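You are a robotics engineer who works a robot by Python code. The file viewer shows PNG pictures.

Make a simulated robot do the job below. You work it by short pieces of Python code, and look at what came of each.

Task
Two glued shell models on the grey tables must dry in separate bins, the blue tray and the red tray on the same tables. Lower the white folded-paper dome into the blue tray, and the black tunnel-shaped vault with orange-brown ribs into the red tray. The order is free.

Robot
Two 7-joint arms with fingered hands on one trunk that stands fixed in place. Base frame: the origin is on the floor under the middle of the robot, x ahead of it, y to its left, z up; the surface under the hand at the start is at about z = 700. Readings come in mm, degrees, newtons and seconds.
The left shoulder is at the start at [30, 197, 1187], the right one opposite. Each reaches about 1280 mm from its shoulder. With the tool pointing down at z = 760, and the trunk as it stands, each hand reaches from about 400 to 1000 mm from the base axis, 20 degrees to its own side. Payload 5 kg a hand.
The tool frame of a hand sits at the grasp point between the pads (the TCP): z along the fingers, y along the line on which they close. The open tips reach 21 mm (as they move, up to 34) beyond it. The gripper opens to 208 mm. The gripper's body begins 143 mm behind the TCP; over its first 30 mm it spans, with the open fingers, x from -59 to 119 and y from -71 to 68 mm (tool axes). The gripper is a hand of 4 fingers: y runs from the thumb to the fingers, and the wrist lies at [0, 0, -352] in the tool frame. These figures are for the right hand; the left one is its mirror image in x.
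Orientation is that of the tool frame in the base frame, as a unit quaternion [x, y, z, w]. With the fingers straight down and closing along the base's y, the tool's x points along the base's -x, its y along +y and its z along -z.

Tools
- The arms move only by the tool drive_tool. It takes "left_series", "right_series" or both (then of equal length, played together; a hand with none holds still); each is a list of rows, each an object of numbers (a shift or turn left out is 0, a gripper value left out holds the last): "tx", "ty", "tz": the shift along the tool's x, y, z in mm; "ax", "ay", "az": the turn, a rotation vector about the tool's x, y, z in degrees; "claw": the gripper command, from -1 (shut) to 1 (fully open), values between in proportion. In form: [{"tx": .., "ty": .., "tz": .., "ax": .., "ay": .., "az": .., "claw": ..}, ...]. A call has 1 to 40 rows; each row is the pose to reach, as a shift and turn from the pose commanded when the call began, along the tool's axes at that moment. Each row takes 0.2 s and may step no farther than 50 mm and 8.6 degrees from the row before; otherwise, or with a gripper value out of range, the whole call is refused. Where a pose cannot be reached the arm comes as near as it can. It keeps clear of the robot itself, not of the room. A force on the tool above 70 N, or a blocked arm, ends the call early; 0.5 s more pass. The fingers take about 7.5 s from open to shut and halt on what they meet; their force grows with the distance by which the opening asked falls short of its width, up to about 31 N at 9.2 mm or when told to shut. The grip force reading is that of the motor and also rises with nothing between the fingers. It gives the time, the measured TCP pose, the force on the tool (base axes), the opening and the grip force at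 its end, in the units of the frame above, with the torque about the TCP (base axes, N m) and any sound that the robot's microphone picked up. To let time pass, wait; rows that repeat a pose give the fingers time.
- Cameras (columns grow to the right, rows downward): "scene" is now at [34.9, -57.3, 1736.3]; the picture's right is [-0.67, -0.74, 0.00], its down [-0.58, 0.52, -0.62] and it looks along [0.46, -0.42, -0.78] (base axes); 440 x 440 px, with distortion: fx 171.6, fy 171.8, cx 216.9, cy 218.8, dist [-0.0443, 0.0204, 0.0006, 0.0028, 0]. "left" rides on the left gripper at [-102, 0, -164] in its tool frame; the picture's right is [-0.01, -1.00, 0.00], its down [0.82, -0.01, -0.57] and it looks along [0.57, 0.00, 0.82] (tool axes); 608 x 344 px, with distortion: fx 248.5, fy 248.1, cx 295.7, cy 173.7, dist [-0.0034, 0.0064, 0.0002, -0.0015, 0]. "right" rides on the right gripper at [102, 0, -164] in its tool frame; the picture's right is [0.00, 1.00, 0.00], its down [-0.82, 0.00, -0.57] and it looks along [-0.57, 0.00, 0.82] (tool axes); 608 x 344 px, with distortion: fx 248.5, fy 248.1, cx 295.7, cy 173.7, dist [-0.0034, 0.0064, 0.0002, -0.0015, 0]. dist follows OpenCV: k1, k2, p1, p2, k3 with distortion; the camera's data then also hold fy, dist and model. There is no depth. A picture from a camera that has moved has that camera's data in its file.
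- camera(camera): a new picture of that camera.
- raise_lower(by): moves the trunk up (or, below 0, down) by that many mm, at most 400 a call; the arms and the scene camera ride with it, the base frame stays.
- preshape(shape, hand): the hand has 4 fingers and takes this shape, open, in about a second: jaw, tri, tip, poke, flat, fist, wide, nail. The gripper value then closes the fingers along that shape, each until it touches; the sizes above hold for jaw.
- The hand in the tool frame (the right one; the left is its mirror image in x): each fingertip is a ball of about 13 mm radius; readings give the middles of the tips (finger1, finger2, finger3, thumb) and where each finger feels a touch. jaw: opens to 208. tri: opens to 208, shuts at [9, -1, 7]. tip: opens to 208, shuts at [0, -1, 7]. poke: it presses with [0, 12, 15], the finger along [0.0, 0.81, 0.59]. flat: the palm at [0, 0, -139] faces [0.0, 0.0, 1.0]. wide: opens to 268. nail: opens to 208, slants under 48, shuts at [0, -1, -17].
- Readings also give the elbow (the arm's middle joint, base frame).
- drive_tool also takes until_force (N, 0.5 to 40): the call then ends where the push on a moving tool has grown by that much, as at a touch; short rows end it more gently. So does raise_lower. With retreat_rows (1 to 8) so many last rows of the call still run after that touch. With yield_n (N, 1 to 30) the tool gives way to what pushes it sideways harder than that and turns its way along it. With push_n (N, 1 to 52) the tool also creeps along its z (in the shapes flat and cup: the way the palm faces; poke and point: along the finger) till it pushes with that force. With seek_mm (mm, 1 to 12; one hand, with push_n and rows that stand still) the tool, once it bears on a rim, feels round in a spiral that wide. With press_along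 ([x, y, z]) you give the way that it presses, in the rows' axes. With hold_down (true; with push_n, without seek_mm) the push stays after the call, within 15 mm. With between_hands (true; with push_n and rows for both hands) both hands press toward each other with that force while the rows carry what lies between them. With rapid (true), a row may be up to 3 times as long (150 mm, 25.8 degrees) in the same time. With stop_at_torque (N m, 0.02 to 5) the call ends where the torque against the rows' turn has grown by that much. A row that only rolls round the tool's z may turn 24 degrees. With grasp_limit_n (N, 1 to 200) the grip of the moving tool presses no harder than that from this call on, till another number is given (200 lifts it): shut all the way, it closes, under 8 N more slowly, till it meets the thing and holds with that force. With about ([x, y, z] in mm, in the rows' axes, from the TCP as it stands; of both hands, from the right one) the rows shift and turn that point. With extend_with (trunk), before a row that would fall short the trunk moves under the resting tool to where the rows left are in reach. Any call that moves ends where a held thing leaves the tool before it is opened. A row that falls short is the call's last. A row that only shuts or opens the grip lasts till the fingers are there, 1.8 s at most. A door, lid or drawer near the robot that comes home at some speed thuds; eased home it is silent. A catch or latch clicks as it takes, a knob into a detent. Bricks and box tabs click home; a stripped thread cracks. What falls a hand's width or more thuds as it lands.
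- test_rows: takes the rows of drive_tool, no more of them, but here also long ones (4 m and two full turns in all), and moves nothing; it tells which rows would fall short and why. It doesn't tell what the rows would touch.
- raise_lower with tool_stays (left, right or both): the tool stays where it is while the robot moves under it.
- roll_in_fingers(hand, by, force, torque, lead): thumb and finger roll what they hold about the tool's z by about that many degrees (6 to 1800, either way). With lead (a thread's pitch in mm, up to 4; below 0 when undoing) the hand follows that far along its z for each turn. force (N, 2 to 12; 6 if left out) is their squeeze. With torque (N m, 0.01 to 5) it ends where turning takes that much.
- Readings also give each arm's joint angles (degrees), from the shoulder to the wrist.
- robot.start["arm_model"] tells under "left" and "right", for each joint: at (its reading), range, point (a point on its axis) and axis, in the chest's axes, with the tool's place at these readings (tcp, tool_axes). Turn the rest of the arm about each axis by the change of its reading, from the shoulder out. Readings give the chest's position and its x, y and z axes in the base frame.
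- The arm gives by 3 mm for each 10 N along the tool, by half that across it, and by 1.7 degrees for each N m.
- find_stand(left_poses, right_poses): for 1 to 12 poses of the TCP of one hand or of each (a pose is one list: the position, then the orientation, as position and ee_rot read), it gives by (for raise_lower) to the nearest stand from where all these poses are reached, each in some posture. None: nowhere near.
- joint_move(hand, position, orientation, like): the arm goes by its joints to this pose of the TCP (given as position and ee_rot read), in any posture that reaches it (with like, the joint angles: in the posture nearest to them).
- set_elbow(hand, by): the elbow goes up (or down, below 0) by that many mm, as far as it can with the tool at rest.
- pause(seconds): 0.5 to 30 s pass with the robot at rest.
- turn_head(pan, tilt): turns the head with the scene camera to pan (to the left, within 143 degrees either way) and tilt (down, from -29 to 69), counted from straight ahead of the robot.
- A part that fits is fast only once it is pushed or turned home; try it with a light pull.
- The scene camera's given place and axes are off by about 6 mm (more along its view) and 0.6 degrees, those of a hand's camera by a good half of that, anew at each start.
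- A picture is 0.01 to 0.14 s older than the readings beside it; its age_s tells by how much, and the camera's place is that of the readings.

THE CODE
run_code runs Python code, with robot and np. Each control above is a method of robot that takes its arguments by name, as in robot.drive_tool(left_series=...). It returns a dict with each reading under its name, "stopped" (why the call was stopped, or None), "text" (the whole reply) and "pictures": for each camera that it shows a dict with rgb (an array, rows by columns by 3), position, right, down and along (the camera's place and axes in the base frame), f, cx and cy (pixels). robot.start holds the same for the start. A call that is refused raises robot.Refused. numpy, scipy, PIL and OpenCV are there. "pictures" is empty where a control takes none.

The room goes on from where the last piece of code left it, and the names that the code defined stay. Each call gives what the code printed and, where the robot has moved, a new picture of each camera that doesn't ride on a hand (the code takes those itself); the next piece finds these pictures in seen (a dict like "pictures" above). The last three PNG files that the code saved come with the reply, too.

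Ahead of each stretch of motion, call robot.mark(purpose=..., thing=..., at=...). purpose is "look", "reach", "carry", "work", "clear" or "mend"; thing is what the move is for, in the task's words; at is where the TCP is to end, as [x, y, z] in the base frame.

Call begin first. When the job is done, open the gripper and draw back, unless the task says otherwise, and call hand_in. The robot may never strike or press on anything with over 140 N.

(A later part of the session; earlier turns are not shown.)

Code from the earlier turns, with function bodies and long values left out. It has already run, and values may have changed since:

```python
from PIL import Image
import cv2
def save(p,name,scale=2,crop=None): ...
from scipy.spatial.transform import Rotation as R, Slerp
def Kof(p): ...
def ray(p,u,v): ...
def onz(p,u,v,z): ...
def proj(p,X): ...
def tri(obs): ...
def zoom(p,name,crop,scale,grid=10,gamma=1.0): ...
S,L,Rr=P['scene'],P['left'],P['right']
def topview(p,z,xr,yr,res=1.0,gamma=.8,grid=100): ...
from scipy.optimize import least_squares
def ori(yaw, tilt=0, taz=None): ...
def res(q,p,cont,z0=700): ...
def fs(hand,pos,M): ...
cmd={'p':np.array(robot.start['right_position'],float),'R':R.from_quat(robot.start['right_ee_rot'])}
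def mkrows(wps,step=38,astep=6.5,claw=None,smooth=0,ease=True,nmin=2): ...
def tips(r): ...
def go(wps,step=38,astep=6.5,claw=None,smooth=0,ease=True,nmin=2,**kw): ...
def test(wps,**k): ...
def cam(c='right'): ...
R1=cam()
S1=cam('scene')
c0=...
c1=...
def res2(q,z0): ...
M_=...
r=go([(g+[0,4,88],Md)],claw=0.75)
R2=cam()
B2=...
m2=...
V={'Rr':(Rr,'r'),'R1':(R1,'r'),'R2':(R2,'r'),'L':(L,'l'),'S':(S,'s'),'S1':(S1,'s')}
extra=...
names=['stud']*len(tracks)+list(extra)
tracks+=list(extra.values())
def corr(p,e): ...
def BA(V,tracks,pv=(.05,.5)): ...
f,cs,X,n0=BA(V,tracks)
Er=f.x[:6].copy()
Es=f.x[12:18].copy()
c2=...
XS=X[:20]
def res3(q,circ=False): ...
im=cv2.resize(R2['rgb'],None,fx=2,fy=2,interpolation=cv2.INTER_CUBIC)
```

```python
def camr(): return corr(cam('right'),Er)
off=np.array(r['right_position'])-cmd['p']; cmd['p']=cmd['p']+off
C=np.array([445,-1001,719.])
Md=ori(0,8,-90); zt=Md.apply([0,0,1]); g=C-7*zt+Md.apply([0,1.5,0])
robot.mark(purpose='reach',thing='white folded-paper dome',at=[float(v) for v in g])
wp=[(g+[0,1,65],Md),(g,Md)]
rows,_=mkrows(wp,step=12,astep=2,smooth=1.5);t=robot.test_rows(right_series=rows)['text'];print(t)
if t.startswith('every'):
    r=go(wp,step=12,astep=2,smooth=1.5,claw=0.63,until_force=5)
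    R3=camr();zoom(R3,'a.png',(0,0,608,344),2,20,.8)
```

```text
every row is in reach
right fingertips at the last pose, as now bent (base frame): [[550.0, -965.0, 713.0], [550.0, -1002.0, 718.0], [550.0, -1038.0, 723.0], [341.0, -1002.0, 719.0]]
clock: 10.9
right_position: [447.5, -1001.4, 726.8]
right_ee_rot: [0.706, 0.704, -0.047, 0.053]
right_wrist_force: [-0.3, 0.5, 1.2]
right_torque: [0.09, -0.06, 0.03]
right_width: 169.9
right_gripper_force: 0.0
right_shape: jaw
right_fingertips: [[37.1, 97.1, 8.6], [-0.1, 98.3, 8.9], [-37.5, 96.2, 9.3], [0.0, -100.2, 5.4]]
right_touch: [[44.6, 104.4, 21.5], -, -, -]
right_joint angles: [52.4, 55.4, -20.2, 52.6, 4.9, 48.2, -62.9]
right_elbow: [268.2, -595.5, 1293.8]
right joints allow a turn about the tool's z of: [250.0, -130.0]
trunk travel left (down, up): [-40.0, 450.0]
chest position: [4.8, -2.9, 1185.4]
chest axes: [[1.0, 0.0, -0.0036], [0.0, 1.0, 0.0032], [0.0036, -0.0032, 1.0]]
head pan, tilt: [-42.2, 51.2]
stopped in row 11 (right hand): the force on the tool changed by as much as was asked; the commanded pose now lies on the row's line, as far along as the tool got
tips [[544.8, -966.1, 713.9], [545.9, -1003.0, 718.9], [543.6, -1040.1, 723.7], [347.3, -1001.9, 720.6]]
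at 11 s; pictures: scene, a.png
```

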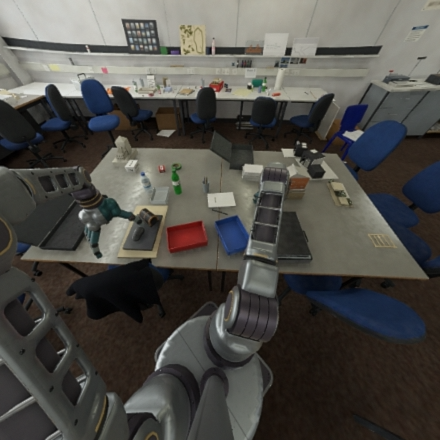

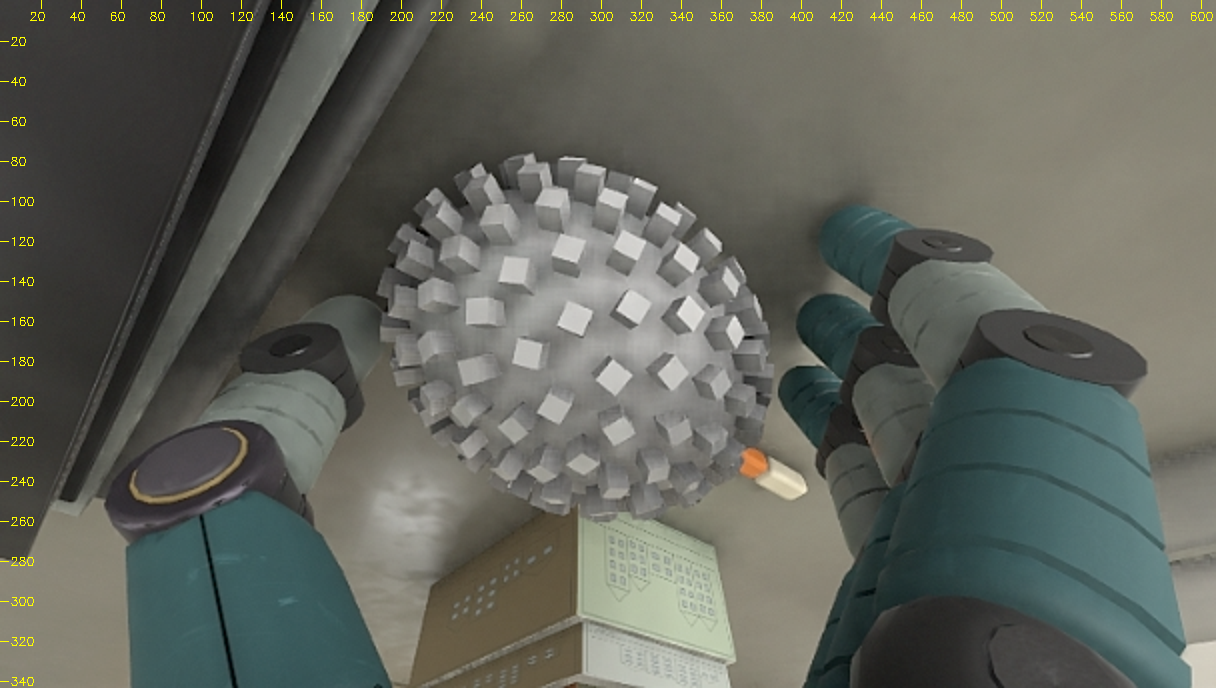

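```python
cmd['R']=Md
p=cmd['p']+[-1.5,0,3]
rows,_=mkrows([(p,Md)],ease=False,nmin=1,claw=0.63)
rows=rows+[dict(rows[-1],claw=-1.0)]*3
r=robot.drive_tool(right_series=rows,grasp_limit_n=8); cmd['p']=p
def show(r): print('\n'.join(l for l in r['text'].split('\n') if not l.startswith('left'))); print('tips',tips(r).tolist())
show(r)
R4=camr();zoom(R4,'a.png',(0,0,608,344),2,20,.8)
```

```text
clock: 16.3
right_position: [445.1, -1000.6, 730.1]
right_ee_rot: [0.706, 0.704, -0.047, 0.052]
right_wrist_force: [0.7, -1.0, 0.1]
right_mean force: [-0.13, -0.22, -0.03]
right_torque: [-0.01, 0.01, 0.02]
right_width: 75.7
right_gripper_force: 8.3
right_shape: jaw
right_fingertips: [[37.0, 30.0, 8.3], [-0.1, 55.7, 7.6], [-36.7, 35.1, 7.8], [0.1, -62.7, 5.9]]
right_touch: [[31.9, 28.9, -7.2], -, -, [1.5, -52.6, -10.0]]
right_joint angles: [52.4, 55.0, -20.3, 53.1, 4.8, 48.1, -62.9]
right_elbow: [274.5, -595.4, 1294.5]
right joints allow a turn about the tool's z of: [250.0, -130.0]
trunk travel left (down, up): [-40.0, 450.0]
chest position: [4.8, -3.1, 1185.4]
chest axes: [[1.0, 0.0, -0.0036], [0.0, 1.0, 0.0034], [0.0036, -0.0034, 1.0]]
head pan, tilt: [-42.2, 51.2]
tips [[475.3, -965.2, 716.9], [500.9, -1001.9, 723.0], [480.1, -1038.1, 727.8], [382.4, -1001.2, 723.8]]
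at 16 s; pictures: scene, a.png
```

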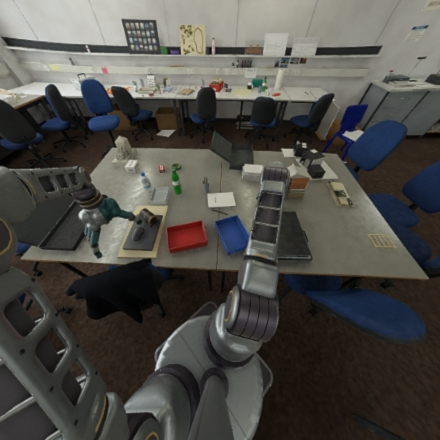

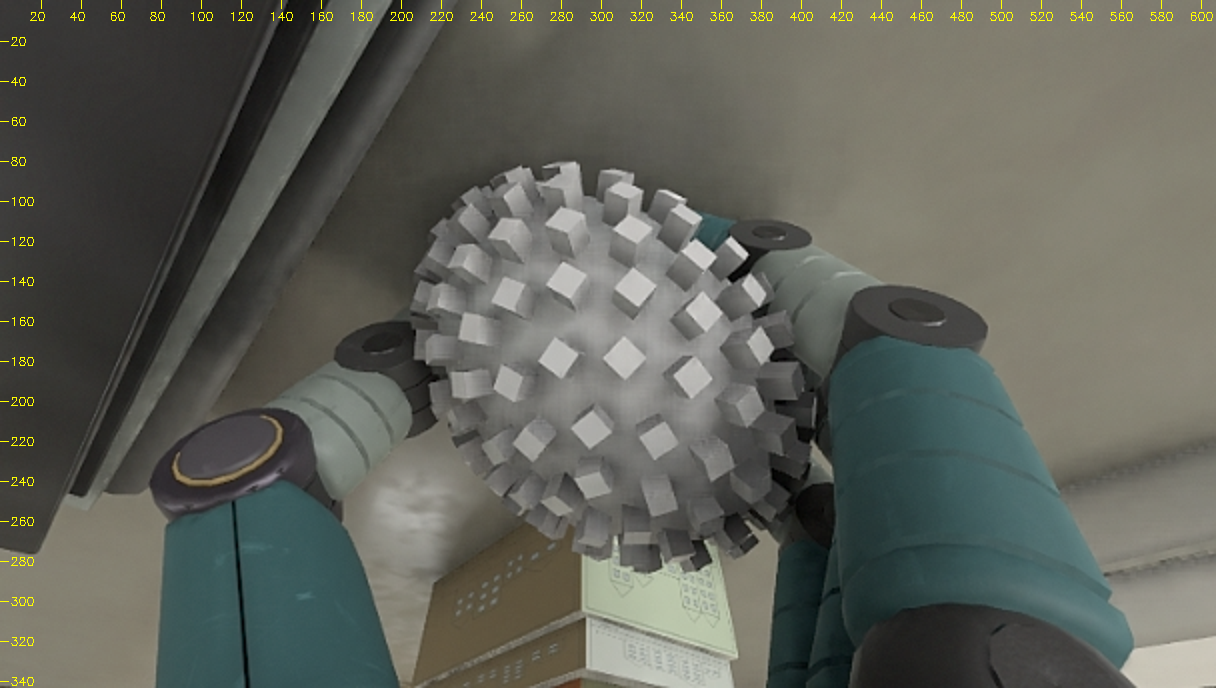

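```python
def ann(p,name,crop,sc,pts):
    zoom(p,name,crop,sc,10,.8);im=np.array(Image.open(name)).copy()
    for i,(u,v) in enumerate(pts):
        q=(int((u-crop[0]+.5)*sc),int((v-crop[1]+.5)*sc));cv2.circle(im,q,3,(255,0,0),-1);cv2.putText(im,str(i),(q[0]+4,q[1]),0,.5,(255,0,0),1)
    Image.fromarray(im).save(name)
ann(R3,'a.png',(170,60,420,300),4,proj(R3,XS))
ann(R4,'b.png',(170,60,420,300),4,[])
c3=[(262,76),(290,78),(326,93),(345,104),(359,118),(370,137),(382,160),(386,185),(383,208),(376,222),(365,237),(348,251),(330,257),(303,260),(275,255),(250,243),(230,228),(207,206),(196,190),(189,163),(190,142),(194,122),(201,112),(216,94),(238,81)]
def res4(q):
    c=q[:3];s=1/q[3:6];Rz=R.from_euler('z',-q[6],degrees=True);out=[]
    for p,cont in((cs['Rr'],c0),(cs['R1'],c1),(cs['R2'],c2),(R3,c3)):
        for u,v in cont:
            o,d=ray(p,u,v);o2=Rz.apply(o-c)*s;d2=Rz.apply(d)*s;t=-o2@d2/(d2@d2);Y=o2+t*d2
            out.append((np.linalg.norm(Y)-1)*70)
    out+=list((np.linalg.norm(Rz.apply(XS-c)*s,axis=1)-1)*70)
    return out
ff=least_squares(res4,[444,-1000,740,75,65,50,-43]);print(ff.x.round(1),np.std(ff.fun).round(2))
```

```text
[  444.  -1001.    731.6    78.4    66.1    58.4   -47.3] 1.85
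at 16 s; pictures: a.png, b.png
```

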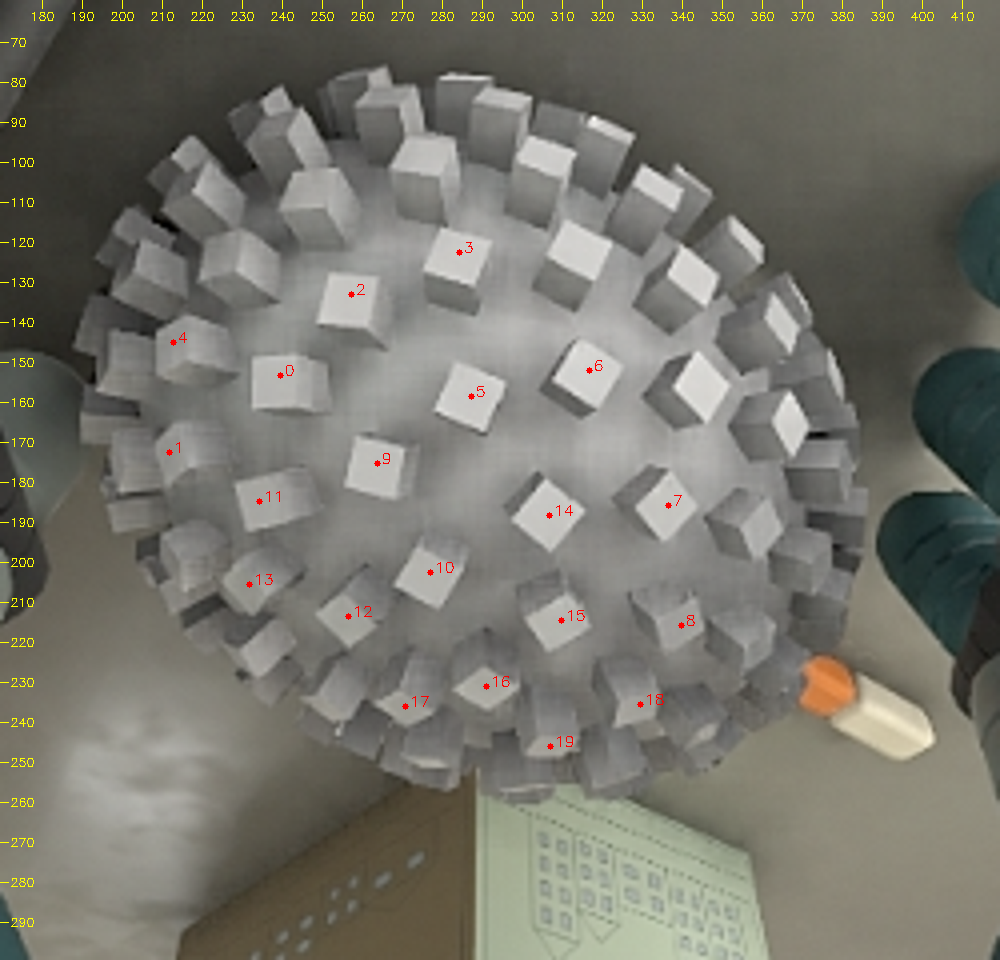

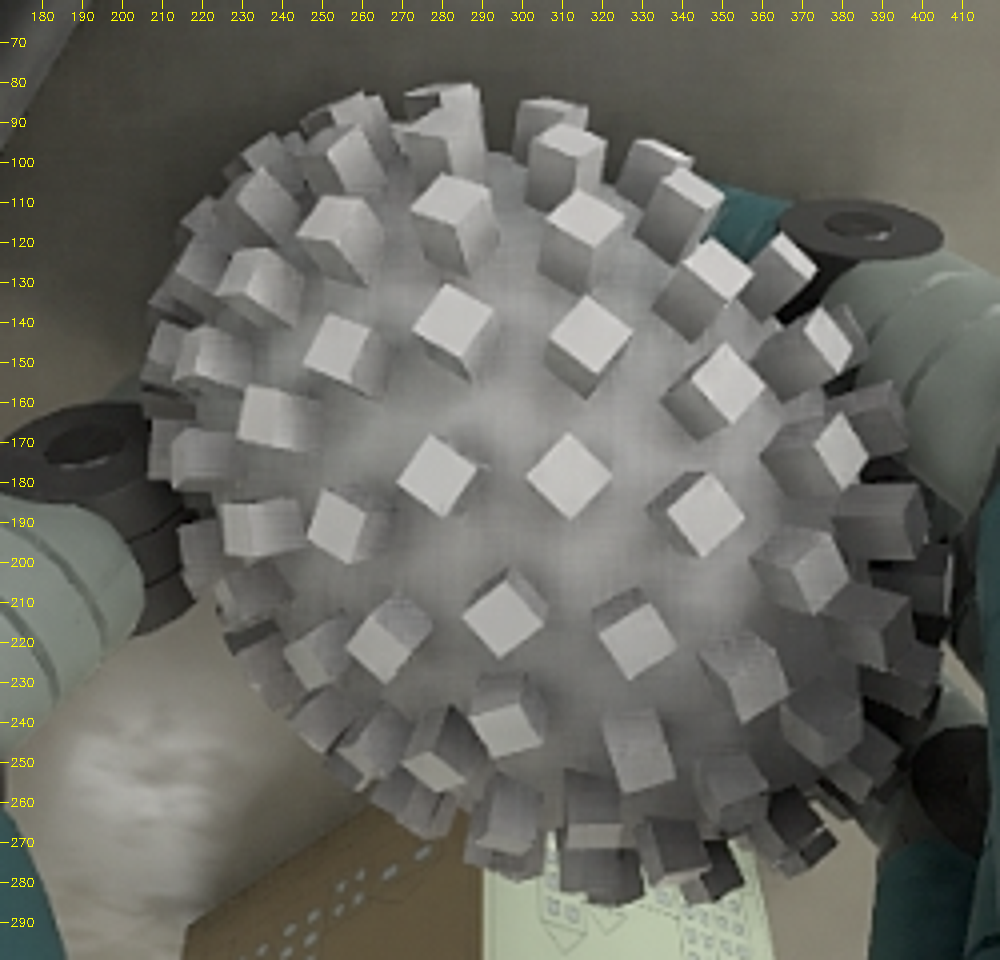

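```python
D4=np.array([(311.5,178.5),(346,188),(295,215),(329,220),(278,178.5),(264.5,222),(253,191),(317,143),(351,156),(282.5,140),(253,146),(295,242),(278,251),(236,163.5),(230,192),(315.5,113.5),(282,109.5),(252,114),(349,126),(377,145),(380,172),(374,203),(357,230),(330,248),(231,129),(218,149),(216,174),(247,224),(312,95),(342,107),(368,124),(259,252),(318,268),(352,258),(376,243),(279,91),(253,97),(232,108)])
c_d=ff.x[:3].copy();ell=ff.x.copy()
rng=np.random.default_rng(0);sols=[]
def tf(x,Y): return R.from_rotvec(np.radians(x[:3])).apply(Y-c_d)+c_d+x[3:]
for it in range(500):
    x=np.r_[rng.normal(0,18,3),rng.normal([0,0,12],7)]
    for k in range(6):
        uv=proj(R4,tf(x,XS));d=np.linalg.norm(uv[:,None]-D4[None],axis=2);j=d.argmin(1)
        x=least_squares(lambda x:np.r_[(proj(R4,tf(x,XS))-D4[j]).ravel(),(x[3:]-[0,0,10])*(2 if k<3 else .02)],x,max_nfev=6).x
    uv=proj(R4,tf(x,XS));d=np.linalg.norm(uv[:,None]-D4[None],axis=2).min(1)
    sols.append((np.sqrt((d**2).mean()),x))
sols.sort(key=lambda s:s[0])
last=-1
for e,x in sols[:60]:
    if abs(e-last)>.01: print(round(e,2),x.round(1))
    last=e
ann(R4,'b.png',(170,60,420,300),4,proj(R4,tf(sols[0][1],XS)))
```

```text
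6.3 [  6.5 -18.   -0.7   7.2   3.7  12.9]
6.44 [-19.8 -24.2  54.5  18.1  20.2  21.7]
6.45 [  9.4 -18.3   1.    9.    7.4  12.6]
6.46 [  2.9 -20.    6.7  13.5   4.6  18.8]
6.58 [-35.4 -27.4  -4.7   1.3   0.8  19.1]
6.62 [ -6.  -11.9 -36.    5.3  12.5  11.2]
6.83 [ -0.4 -42.9  25.2   6.4  -4.8   4.4]
6.9 [-43.4 -34.4  10.6   0.8   2.3  10.2]
6.94 [  3.1 -41.7  27.3   7.3   0.7   5. ]
6.96 [ -1.6 -44.1  24.5   8.2  -2.    8.6]
7.03 [  1.2 -45.9  22.7   9.1   1.1   9.3]
7.19 [-10.2 -16.  -36.1   7.8   7.3  11.8]
7.26 [-11.8 -23.1  28.4  22.7  19.2  31.6]
7.35 [ -3.9 -41.2  24.4   9.3   0.8  11.4]
7.44 [-47.1 -25.4  26.8   3.8   3.8  16.8]
7.48 [ -4.3  52.5 -34.7 -13.4  20.4  33.2]
7.53 [-13.3 -20.8  31.8  23.6  14.8  30.2]
7.54 [-12.9 -36.4  40.8   4.6  -3.6  -3.1]
7.58 [-16.1 -40.6  39.6  12.2  11.8  18.4]
7.6 [-46.3  -9.9 -26.6 -10.5   3.9  28. ]
7.65 [-34.1 -36.   11.4   2.9  -1.6  19.8]
7.68 [  2.3 -17.9  40.8  21.1  28.2  21.8]
7.7 [  8.1 -49.5  33.2   5.3  -2.    1.4]
7.78 [-27.9 -30.8   3.8  10.2   5.2  14.2]
7.83 [ -0.4 -30.   23.7   9.    5.7   5.8]
7.89 [-43.7  -9.6 -21.8  -7.9   4.2  26.4]
7.9 [-41.3  39.2 -37.    4.4  -9.8  -0.8]
7.94 [-25.8 -24.8  31.7   8.3   2.2  10.1]
at 16 s; pictures: b.png
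```

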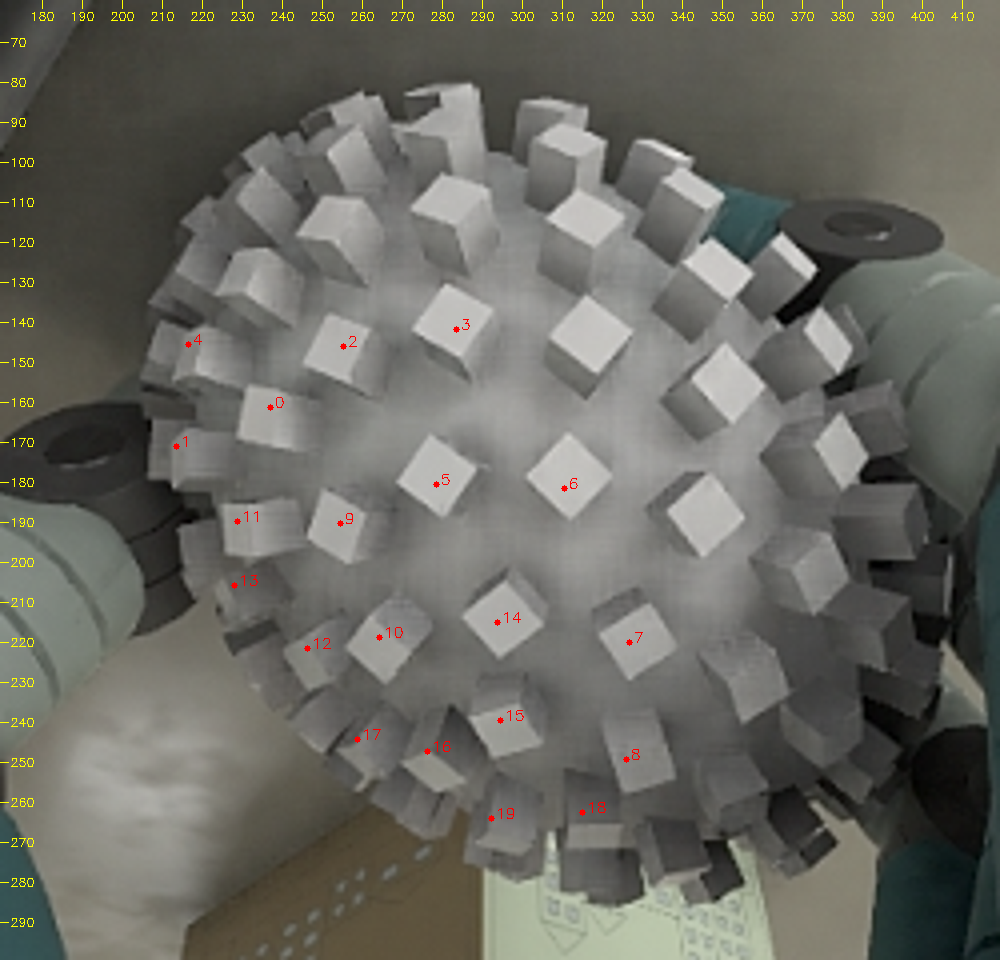

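```python
k4={0:(236,163.5),1:(215,174),2:(253,146),3:(282.5,140),4:(217,149),5:(278,178.5),6:(311.5,178.5),7:(329,220),8:(331,252),9:(253,191.5),10:(264,223),11:(229,192),12:(245.5,225),13:(226,210),14:(295,215.5),15:(295.5,243.5),16:(277.5,252.5),18:(318,269)}
def pnp(p,k,x0):
    ids=list(k);uv=np.array([k[i] for i in ids])
    s=least_squares(lambda x:(proj(p,tf(x,XS[ids]))-uv).ravel(),x0);print(s.x.round(1),np.std(s.fun).round(2));return s.x
x4=pnp(R4,k4,sols[0][1])
Rd=R.from_rotvec(np.radians(x4[:3]));print('up',Rd.apply([0,0,1]),'centre',c_d+x4[3:])
Rz=R.from_euler('z',-ell[6],degrees=True)
Mt=R.from_quat(r['right_ee_rot'])
def body(Y): return Rz.apply(Rd.inv().apply(np.array(Y)-c_d-x4[3:]))
print('tips in dome frame',body(tips(r)).round(1))
print('touch',body(Mt.apply([[31.9,28.9,-7.2],[1.5,-52.6,-10]])+r['right_position']).round(1))
ann(R4,'b.png',(170,60,420,300),4,proj(R4,tf(x4,XS)))
S2=corr(cam('scene'),Es);zoom(S2,'a.png',(230,150,310,230),12,10,.8)
```

```text
[  2.1 -18.2   1.7   8.7   3.2  18.7] 0.81
up [-0.31228524 -0.04116546  0.94909606] centre [ 452.73004927 -997.78595666  750.33361998]
tips in dome frame [[-14.6  29.4 -40.1]
 [ 30.   22.8 -40.8]
 [ 43.  -15.2 -28.3]
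 [-49.6 -56.5  -3.1]]
touch [[-10.4  30.6 -24.4]
 [-42.5 -43.3   8.5]]
at 16 s; pictures: b.png, a.png
```

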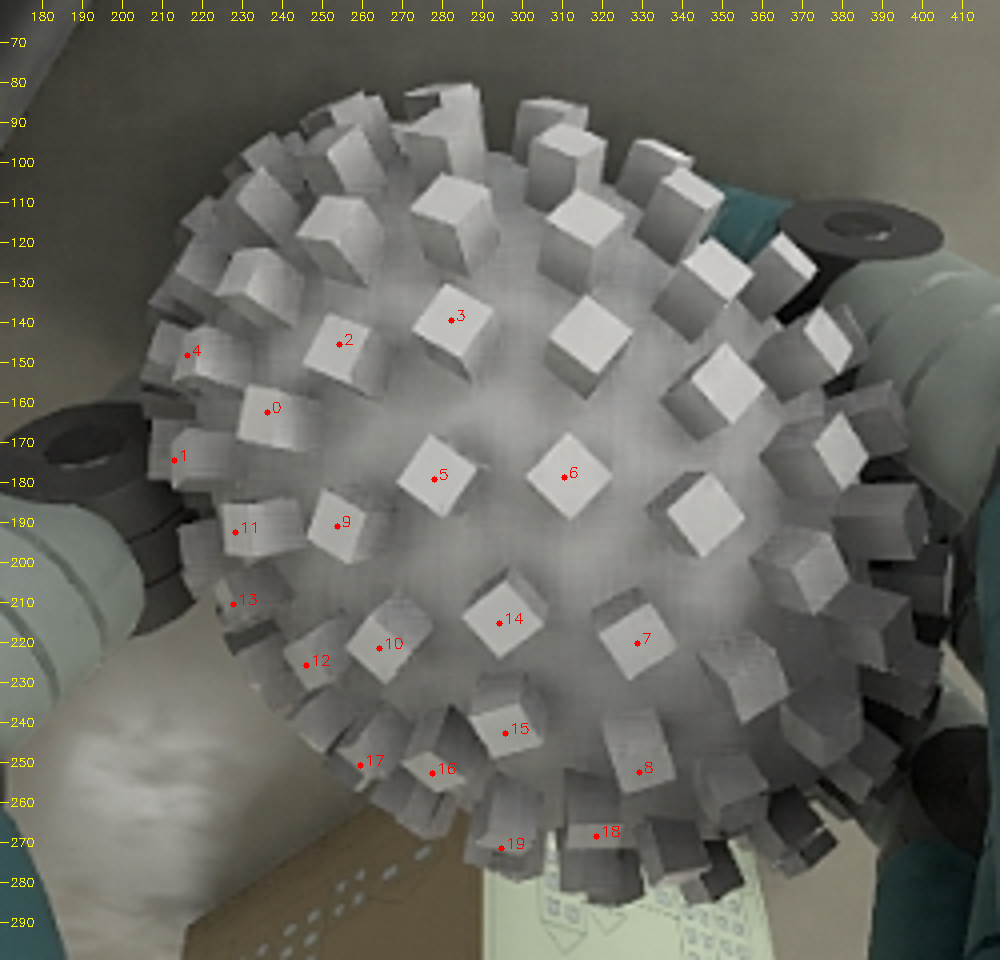

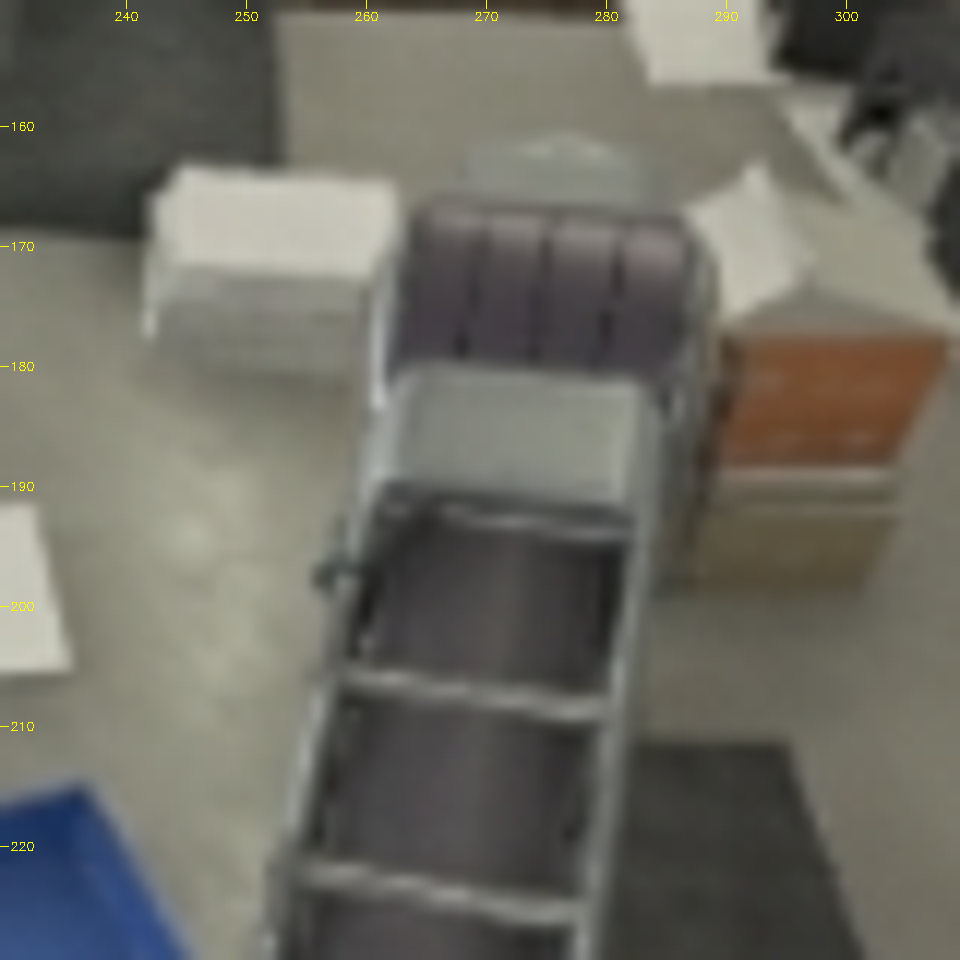

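```python
Mb=ori(-12,8,-102); pb=np.array([439,-597,733.])
robot.mark(purpose='carry',thing='white folded-paper dome',at=[float(v) for v in pb])
wp=[([448,-995,865],Md),([442,-720,860],ori(-9,8,-99)),([439,-600,825],Mb)]
rows,ab=mkrows(wp,step=28,smooth=2);print(ab.round());t=robot.test_rows(right_series=rows)['text'];print(t)
if t.startswith('every'):
    r=go(wp,step=28,smooth=2)
    R5raw=cam();R5=corr(R5raw,Er);zoom(R5,'a.png',(0,0,608,344),2,20,.8)
    Image.fromarray(topview(R5,757,(250,650),(-800,-400),.5,grid=50)).save('b.png')
```

```text
[[  446. -1001.   739.]
 [  446. -1000.   758.]
 [  447.  -999.   784.]
 [  447.  -997.   811.]
 [  447.  -992.   833.]
 [  447.  -981.   849.]
 [  447.  -964.   859.]
 [  447.  -942.   864.]
 [  446.  -916.   864.]
 [  446.  -889.   863.]
 [  445.  -863.   863.]
 [  445.  -836.   862.]
 [  444.  -809.   862.]
 [  443.  -783.   861.]
 [  443.  -756.   860.]
 [  442.  -730.   857.]
 [  442.  -704.   853.]
 [  441.  -678.   847.]
 [  440.  -652.   840.]
 [  440.  -627.   833.]
 [  439.  -609.   828.]
 [  439.  -600.   825.]]
every row is in reach
right fingertips at the last pose, as now bent (base frame): [[475.0, -571.0, 812.0], [492.0, -612.0, 817.0], [464.0, -643.0, 822.0], [376.0, -587.0, 818.0]]
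clock: 21.0
right_position: [439.1, -598.8, 825.4]
right_ee_rot: [0.773, 0.63, -0.055, 0.044]
right_wrist_force: [-0.2, 0.0, -0.5]
right_torque: [-0.04, 0.0, 0.02]
right_width: 58.5
right_gripper_force: 8.0
right_shape: jaw
right_fingertips: [[37.4, 19.0, 8.0], [0.3, 44.1, 8.2], [-36.1, 26.9, 8.4], [-0.2, -54.7, 6.4]]
right_touch: [[31.7, 38.4, -28.2], [0.2, 64.8, -74.0], [-32.9, 46.9, -36.5], [3.5, -49.3, -15.9]]
right_joint angles: [4.7, 27.5, -41.3, 119.0, -11.6, 22.5, -17.9]
right_elbow: [275.4, -384.8, 1553.3]
right joints allow a turn about the tool's z of: [260.0, -190.0]
trunk travel left (down, up): [-40.0, 450.0]
chest position: [5.4, -1.4, 1184.8]
chest axes: [[1.0, -0.0002, -0.0037], [0.0002, 1.0, 0.0018], [0.0037, -0.0018, 1.0]]
head pan, tilt: [-42.2, 51.2]
tips [[464.9, -567.5, 812.2], [482.1, -608.5, 817.2], [458.0, -640.4, 822.1], [385.3, -588.8, 819.2]]
at 21 s; pictures: scene, a.png, b.png
```

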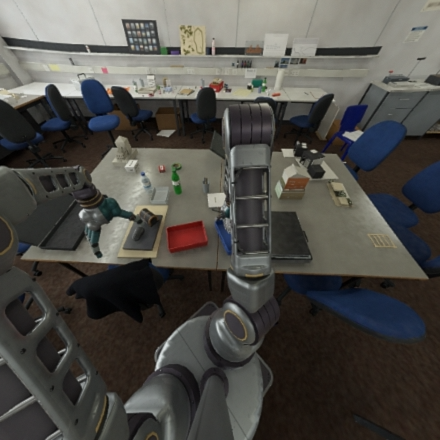

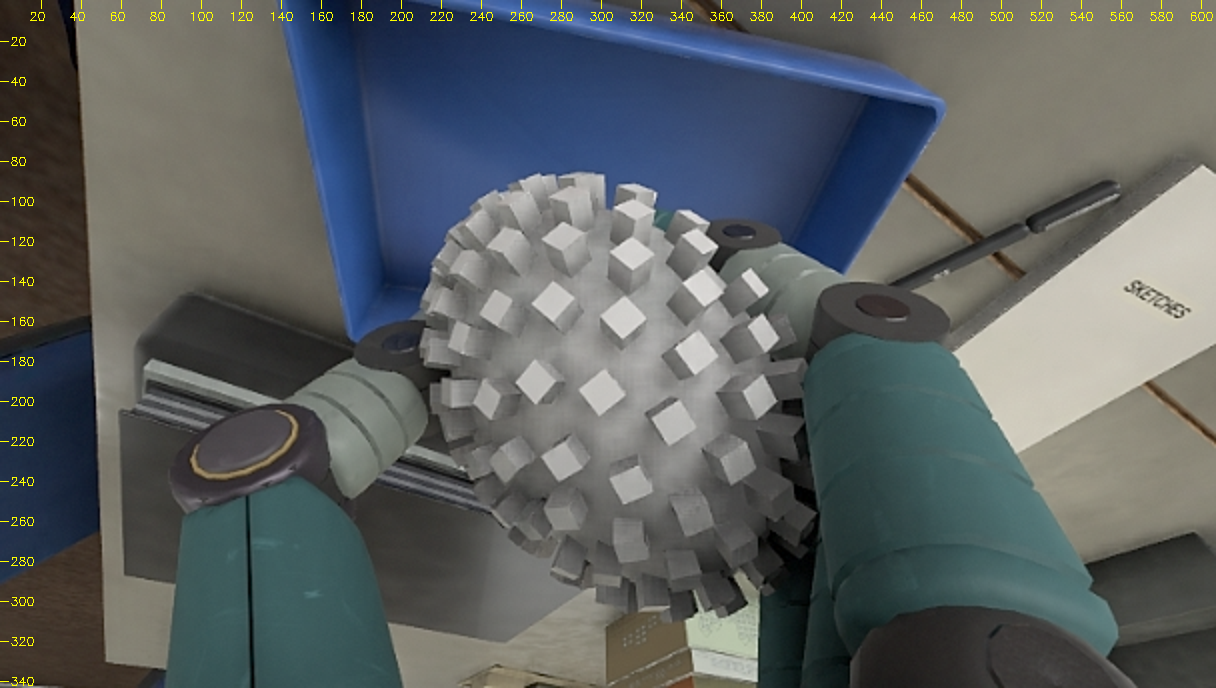

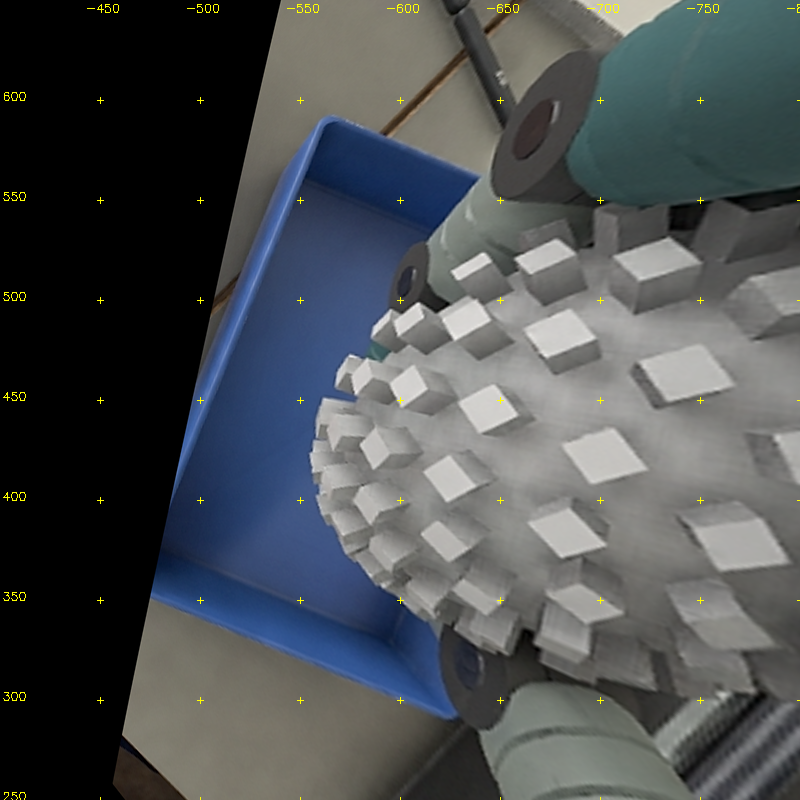

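```python
k5={6:(300.5,196),5:(266.5,191),3:(276,150),2:(246,154),14:(280.5,231.5),7:(315,242.5),9:(241,200),10:(252,233),0:(229,170),15:(281,260),8:(314,276)}
x5=pnp(R5,k5,np.r_[0,-28,-12,0,405,120])
Rd=R.from_rotvec(np.radians(x5[:3]));print('up',Rd.apply([0,0,1]),'centre',tf(x5,c_d+[0,0,10]),'major',Rd.apply(Rz.inv().apply([1,0,0])))
ann(R5,'b.png',(180,70,430,320),4,proj(R5,tf(x5,XS)))
```

```text
[ -1.2 -25.3 -10.6   2.  403.8 124.8] 0.71
up [-0.42360672  0.05993946  0.90386095] centre [ 441.79379353 -596.64256945  865.45163112] major [ 0.46655072 -0.84084851  0.27441613]
at 21 s; pictures: b.png
```

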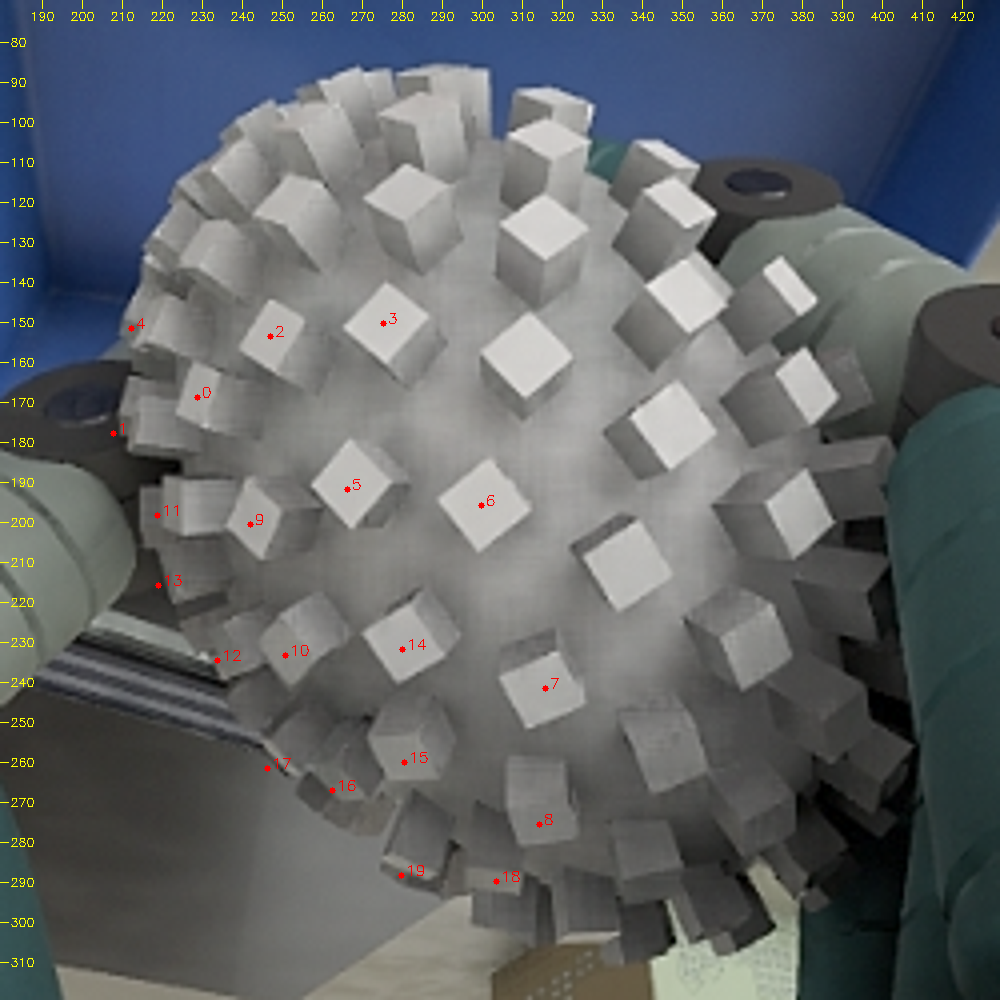

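```python
pb=np.array([439.5,-599,733.])
r=go([(pb,Mb)],step=12,until_force=4)
R6=camr();zoom(R6,'a.png',(0,0,608,344),2,20,.8)
```

```text
clock: 25.3
right_position: [439.3, -598.1, 733.3]
right_ee_rot: [0.776, 0.627, -0.055, 0.044]
right_wrist_force: [0.7, -1.1, -1.0]
right_torque: [0.0, -0.04, 0.02]
right_width: 37.2
right_gripper_force: 8.4
right_shape: jaw
right_fingertips: [[37.1, 9.6, 8.2], [-0.8, 35.5, 8.3], [-37.8, 13.6, 8.3], [0.6, -41.3, 5.3]]
right_touch: [-, -, -, [-0.7, -34.2, -15.8]]
right_joint angles: [12.7, 37.1, -35.4, 117.4, -8.5, 13.7, -18.7]
right_elbow: [333.3, -407.9, 1492.5]
right joints allow a turn about the tool's z of: [260.0, -200.0]
trunk travel left (down, up): [-40.0, 450.0]
chest position: [5.5, -1.6, 1184.8]
chest axes: [[1.0, 0.0, -0.0038], [0.0, 1.0, 0.002], [0.0038, -0.002, 1.0]]
head pan, tilt: [-42.2, 51.2]
tips [[456.2, -565.3, 720.0], [473.6, -607.5, 725.2], [444.5, -638.7, 730.4], [398.9, -589.6, 728.0]]
at 25 s; pictures: scene, a.png
```

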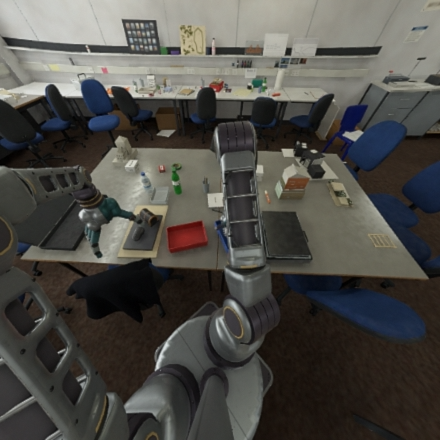

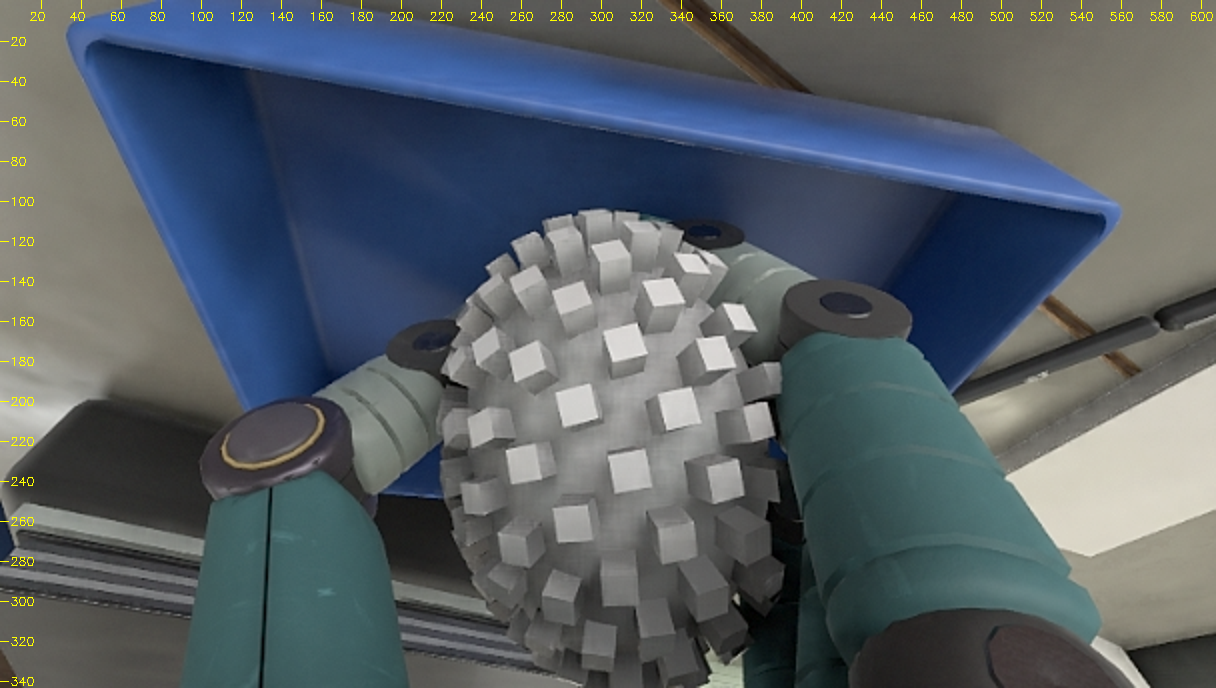

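```python
rr=robot.camera(camera='right');print(rr['text']);R7=corr(rr['pictures']['right'],Er)
ann(R7,'a.png',(180,90,430,344),4,[])
ann(R6,'b.png',(180,90,430,344),4,[])
```

```text
taken
at 25 s; pictures: a.png, b.png
```

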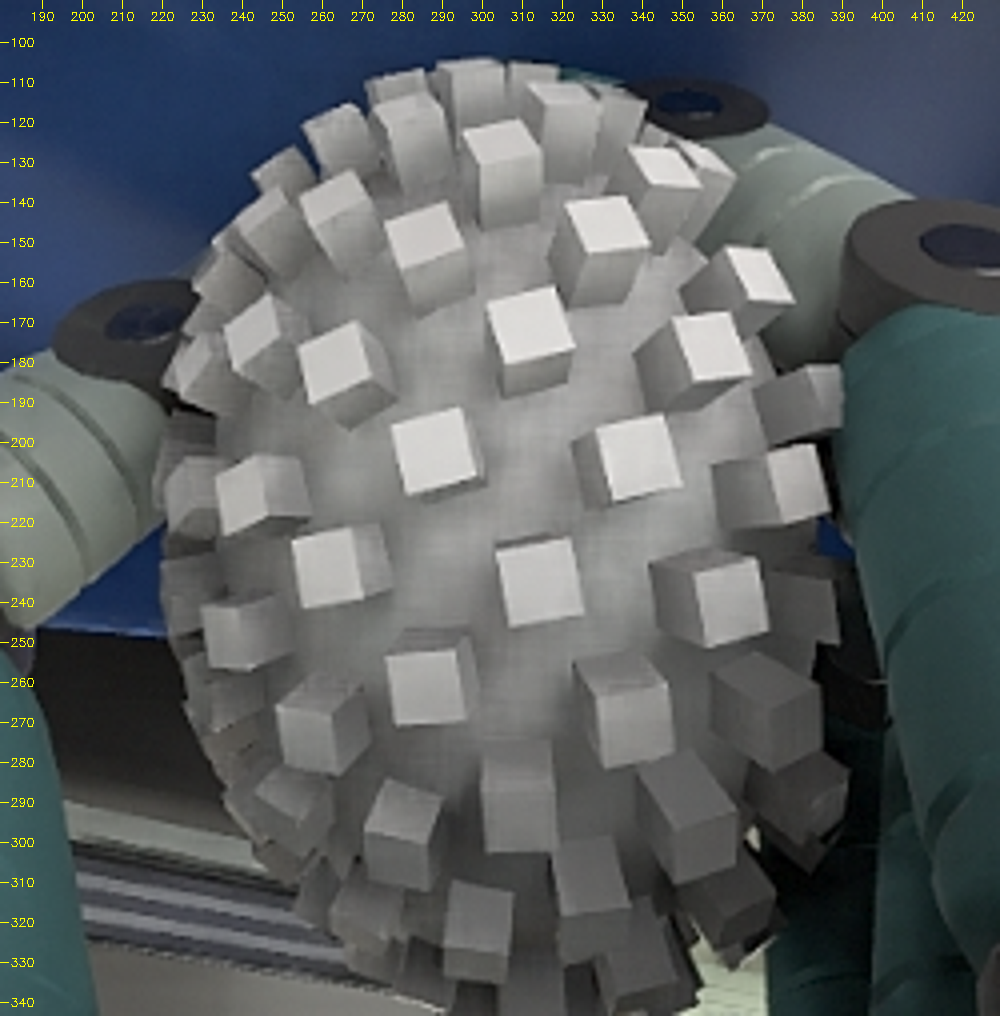

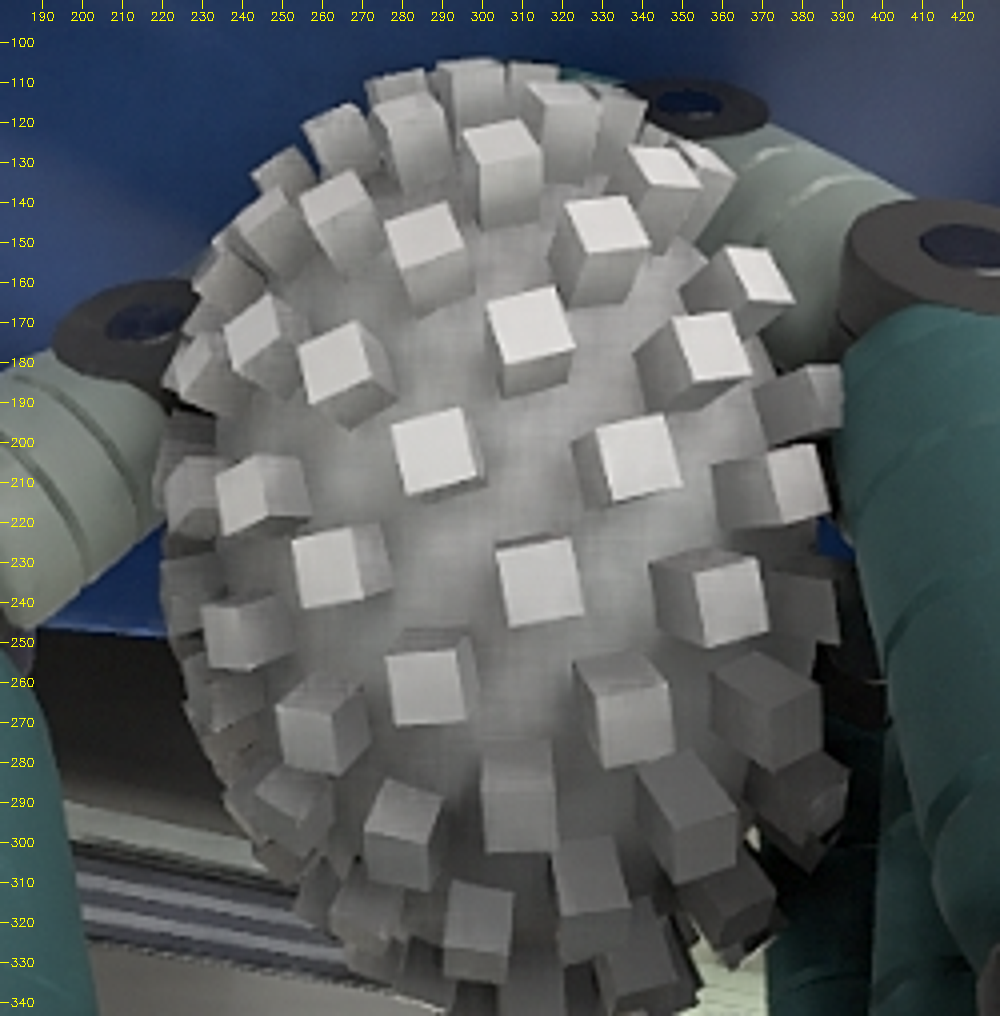

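```python
def bodycam(p,x):
    Rb=R.from_rotvec(np.radians(x[:3])).inv();q=dict(p)
    q['position']=Rb.apply(p['position']-c_d-x[3:])+c_d
    for k in('right','down','along'): q[k]=Rb.apply(np.array(p[k]))
    return q
B4,B5=bodycam(R4,x4),bodycam(R5,x5)
new=[[(292.5,54),(314.5,122),(317.5,143),(311,160)],[(311,59),(342,128.5),(351.5,155.5),(348,177)],[(313,75.5),(345,156.5),(346.5,188),(336,211)],[(325,101),(359,192),(357,231),(347,259)],[(329.5,84),(367,164.5),(374.5,203),(369,232)],[(286.5,41),(306,98),(316,114),(315.5,127)],[(305,47),(334,106),(349.5,126.5),(352,143)],[(327.5,68),(364,139),(380,172),(380,198)],[(321,56),(355,120),(377,145),(382,165)],[(280,34),(295,84),(312,94.5),(316,105)],[(299,39),(322,92),(343,107),(350,120)],[(267,41.5),(276,98),(282,109.5),(281,119)]]
XN=[]
for n in new:
    Y,e=tri([(p,*uv) for p,uv in zip((cs['R2'],R3,B4,B5),n)]);print(Y,e);XN.append(Y)
XA=np.r_[XS,XN]
D7=np.array([(287.5,202),(314,235),(339,204),(311,171),(261,231.5),(286,261.5),(263,180),(338.5,271),(362,240),(357.5,176),(331,145),(285.5,148),(240,214),(257,274),(309,294),(378.5,210)])
sols=[]
x0=np.r_[-5,-45,-20,0,402,40]
for it in range(1200):
    x=x0+np.r_[rng.normal(0,18,3),rng.normal(0,4,3)]
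    for k in range(5):
        Y=tf(x,XA);cen=tf(x,c_d+[0,0,10]);vis=((Y-cen)*(R7['position']-Y)).sum(1)>0
        uv=proj(R7,Y);d=np.linalg.norm(uv[:,None]-D7[None],axis=2)+1000*(~vis)[:,None];j=d.argmin(0)
        x=least_squares(lambda x:np.r_[(proj(R7,tf(x,XA[j]))-D7).ravel(),(x[3:]-x0[3:])*(1.5 if k<2 else .05)],x,max_nfev=5,loss='soft_l1',f_scale=4).x
    uv=proj(R7,tf(x,XA));d=np.sort(np.linalg.norm(uv[:,None]-D7[None],axis=2).min(0))[:13]
    sols.append((np.sqrt((d**2).mean()),x))
sols.sort(key=lambda s:s[0]);last=-1
for e,x in sols[:30]:
    if abs(e-last)>.1: print(round(e,2),x.round(1));last=e
x7=sols[0][1];Rd=R.from_rotvec(np.radians(x7[:3]));print('up',Rd.apply([0,0,1]),'centre',tf(x7,c_d+[0,0,10]),'major',Rd.apply(Rz.inv().apply([1,0,0])))
ann(R7,'a.png',(180,90,430,344),4,proj(R7,tf(x7,XA)))
```

```text
[ 457.1 -938.4  759.5] [0.3, 0.4, 0.4, 0.5]
[ 472.7 -944.4  756.8] [0.3, 0.5, 0.3, 0.8]
[ 473.2 -953.2  769.8] [0.2, 0.4, 0.6, 0.4]
[ 482.2 -972.4  778.1] [0.6, 0.4, 0.6, 0.4]
[ 487.4 -962.2  767.3] [0.1, 0.7, 0.4, 1.0]
[ 452.9 -932.1  744.8] [0.1, 0.1, 0.1, 0.3]
[ 469.1 -939.   741. ] [0.7, 0.3, 0.2, 0.6]
[ 487.2 -953.7  754.3] [0.4, 0.8, 0.1, 1.2]
[ 483.6 -948.5  739.8] [1.4, 0.8, 0.3, 1.3]
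[ 447.1 -930.1  730. ] [0.3, 0.3, 0.2, 0.4]
[ 463.7 -936.1  727.7] [0.6, 0.5, 0.6, 0.9]
[ 436.5 -930.8  746.8] [0.0, 0.1, 0.3, 0.3]
1.48 [  0.9 -56.2 -17.5   1.9 395.7  46.4]
up [-0.81972051  0.1245114   0.55906636] centre [ 437.73100856 -604.00918085  783.63760705] major [ 0.16786929 -0.8809946   0.44234422]
at 25 s; pictures: a.png
```

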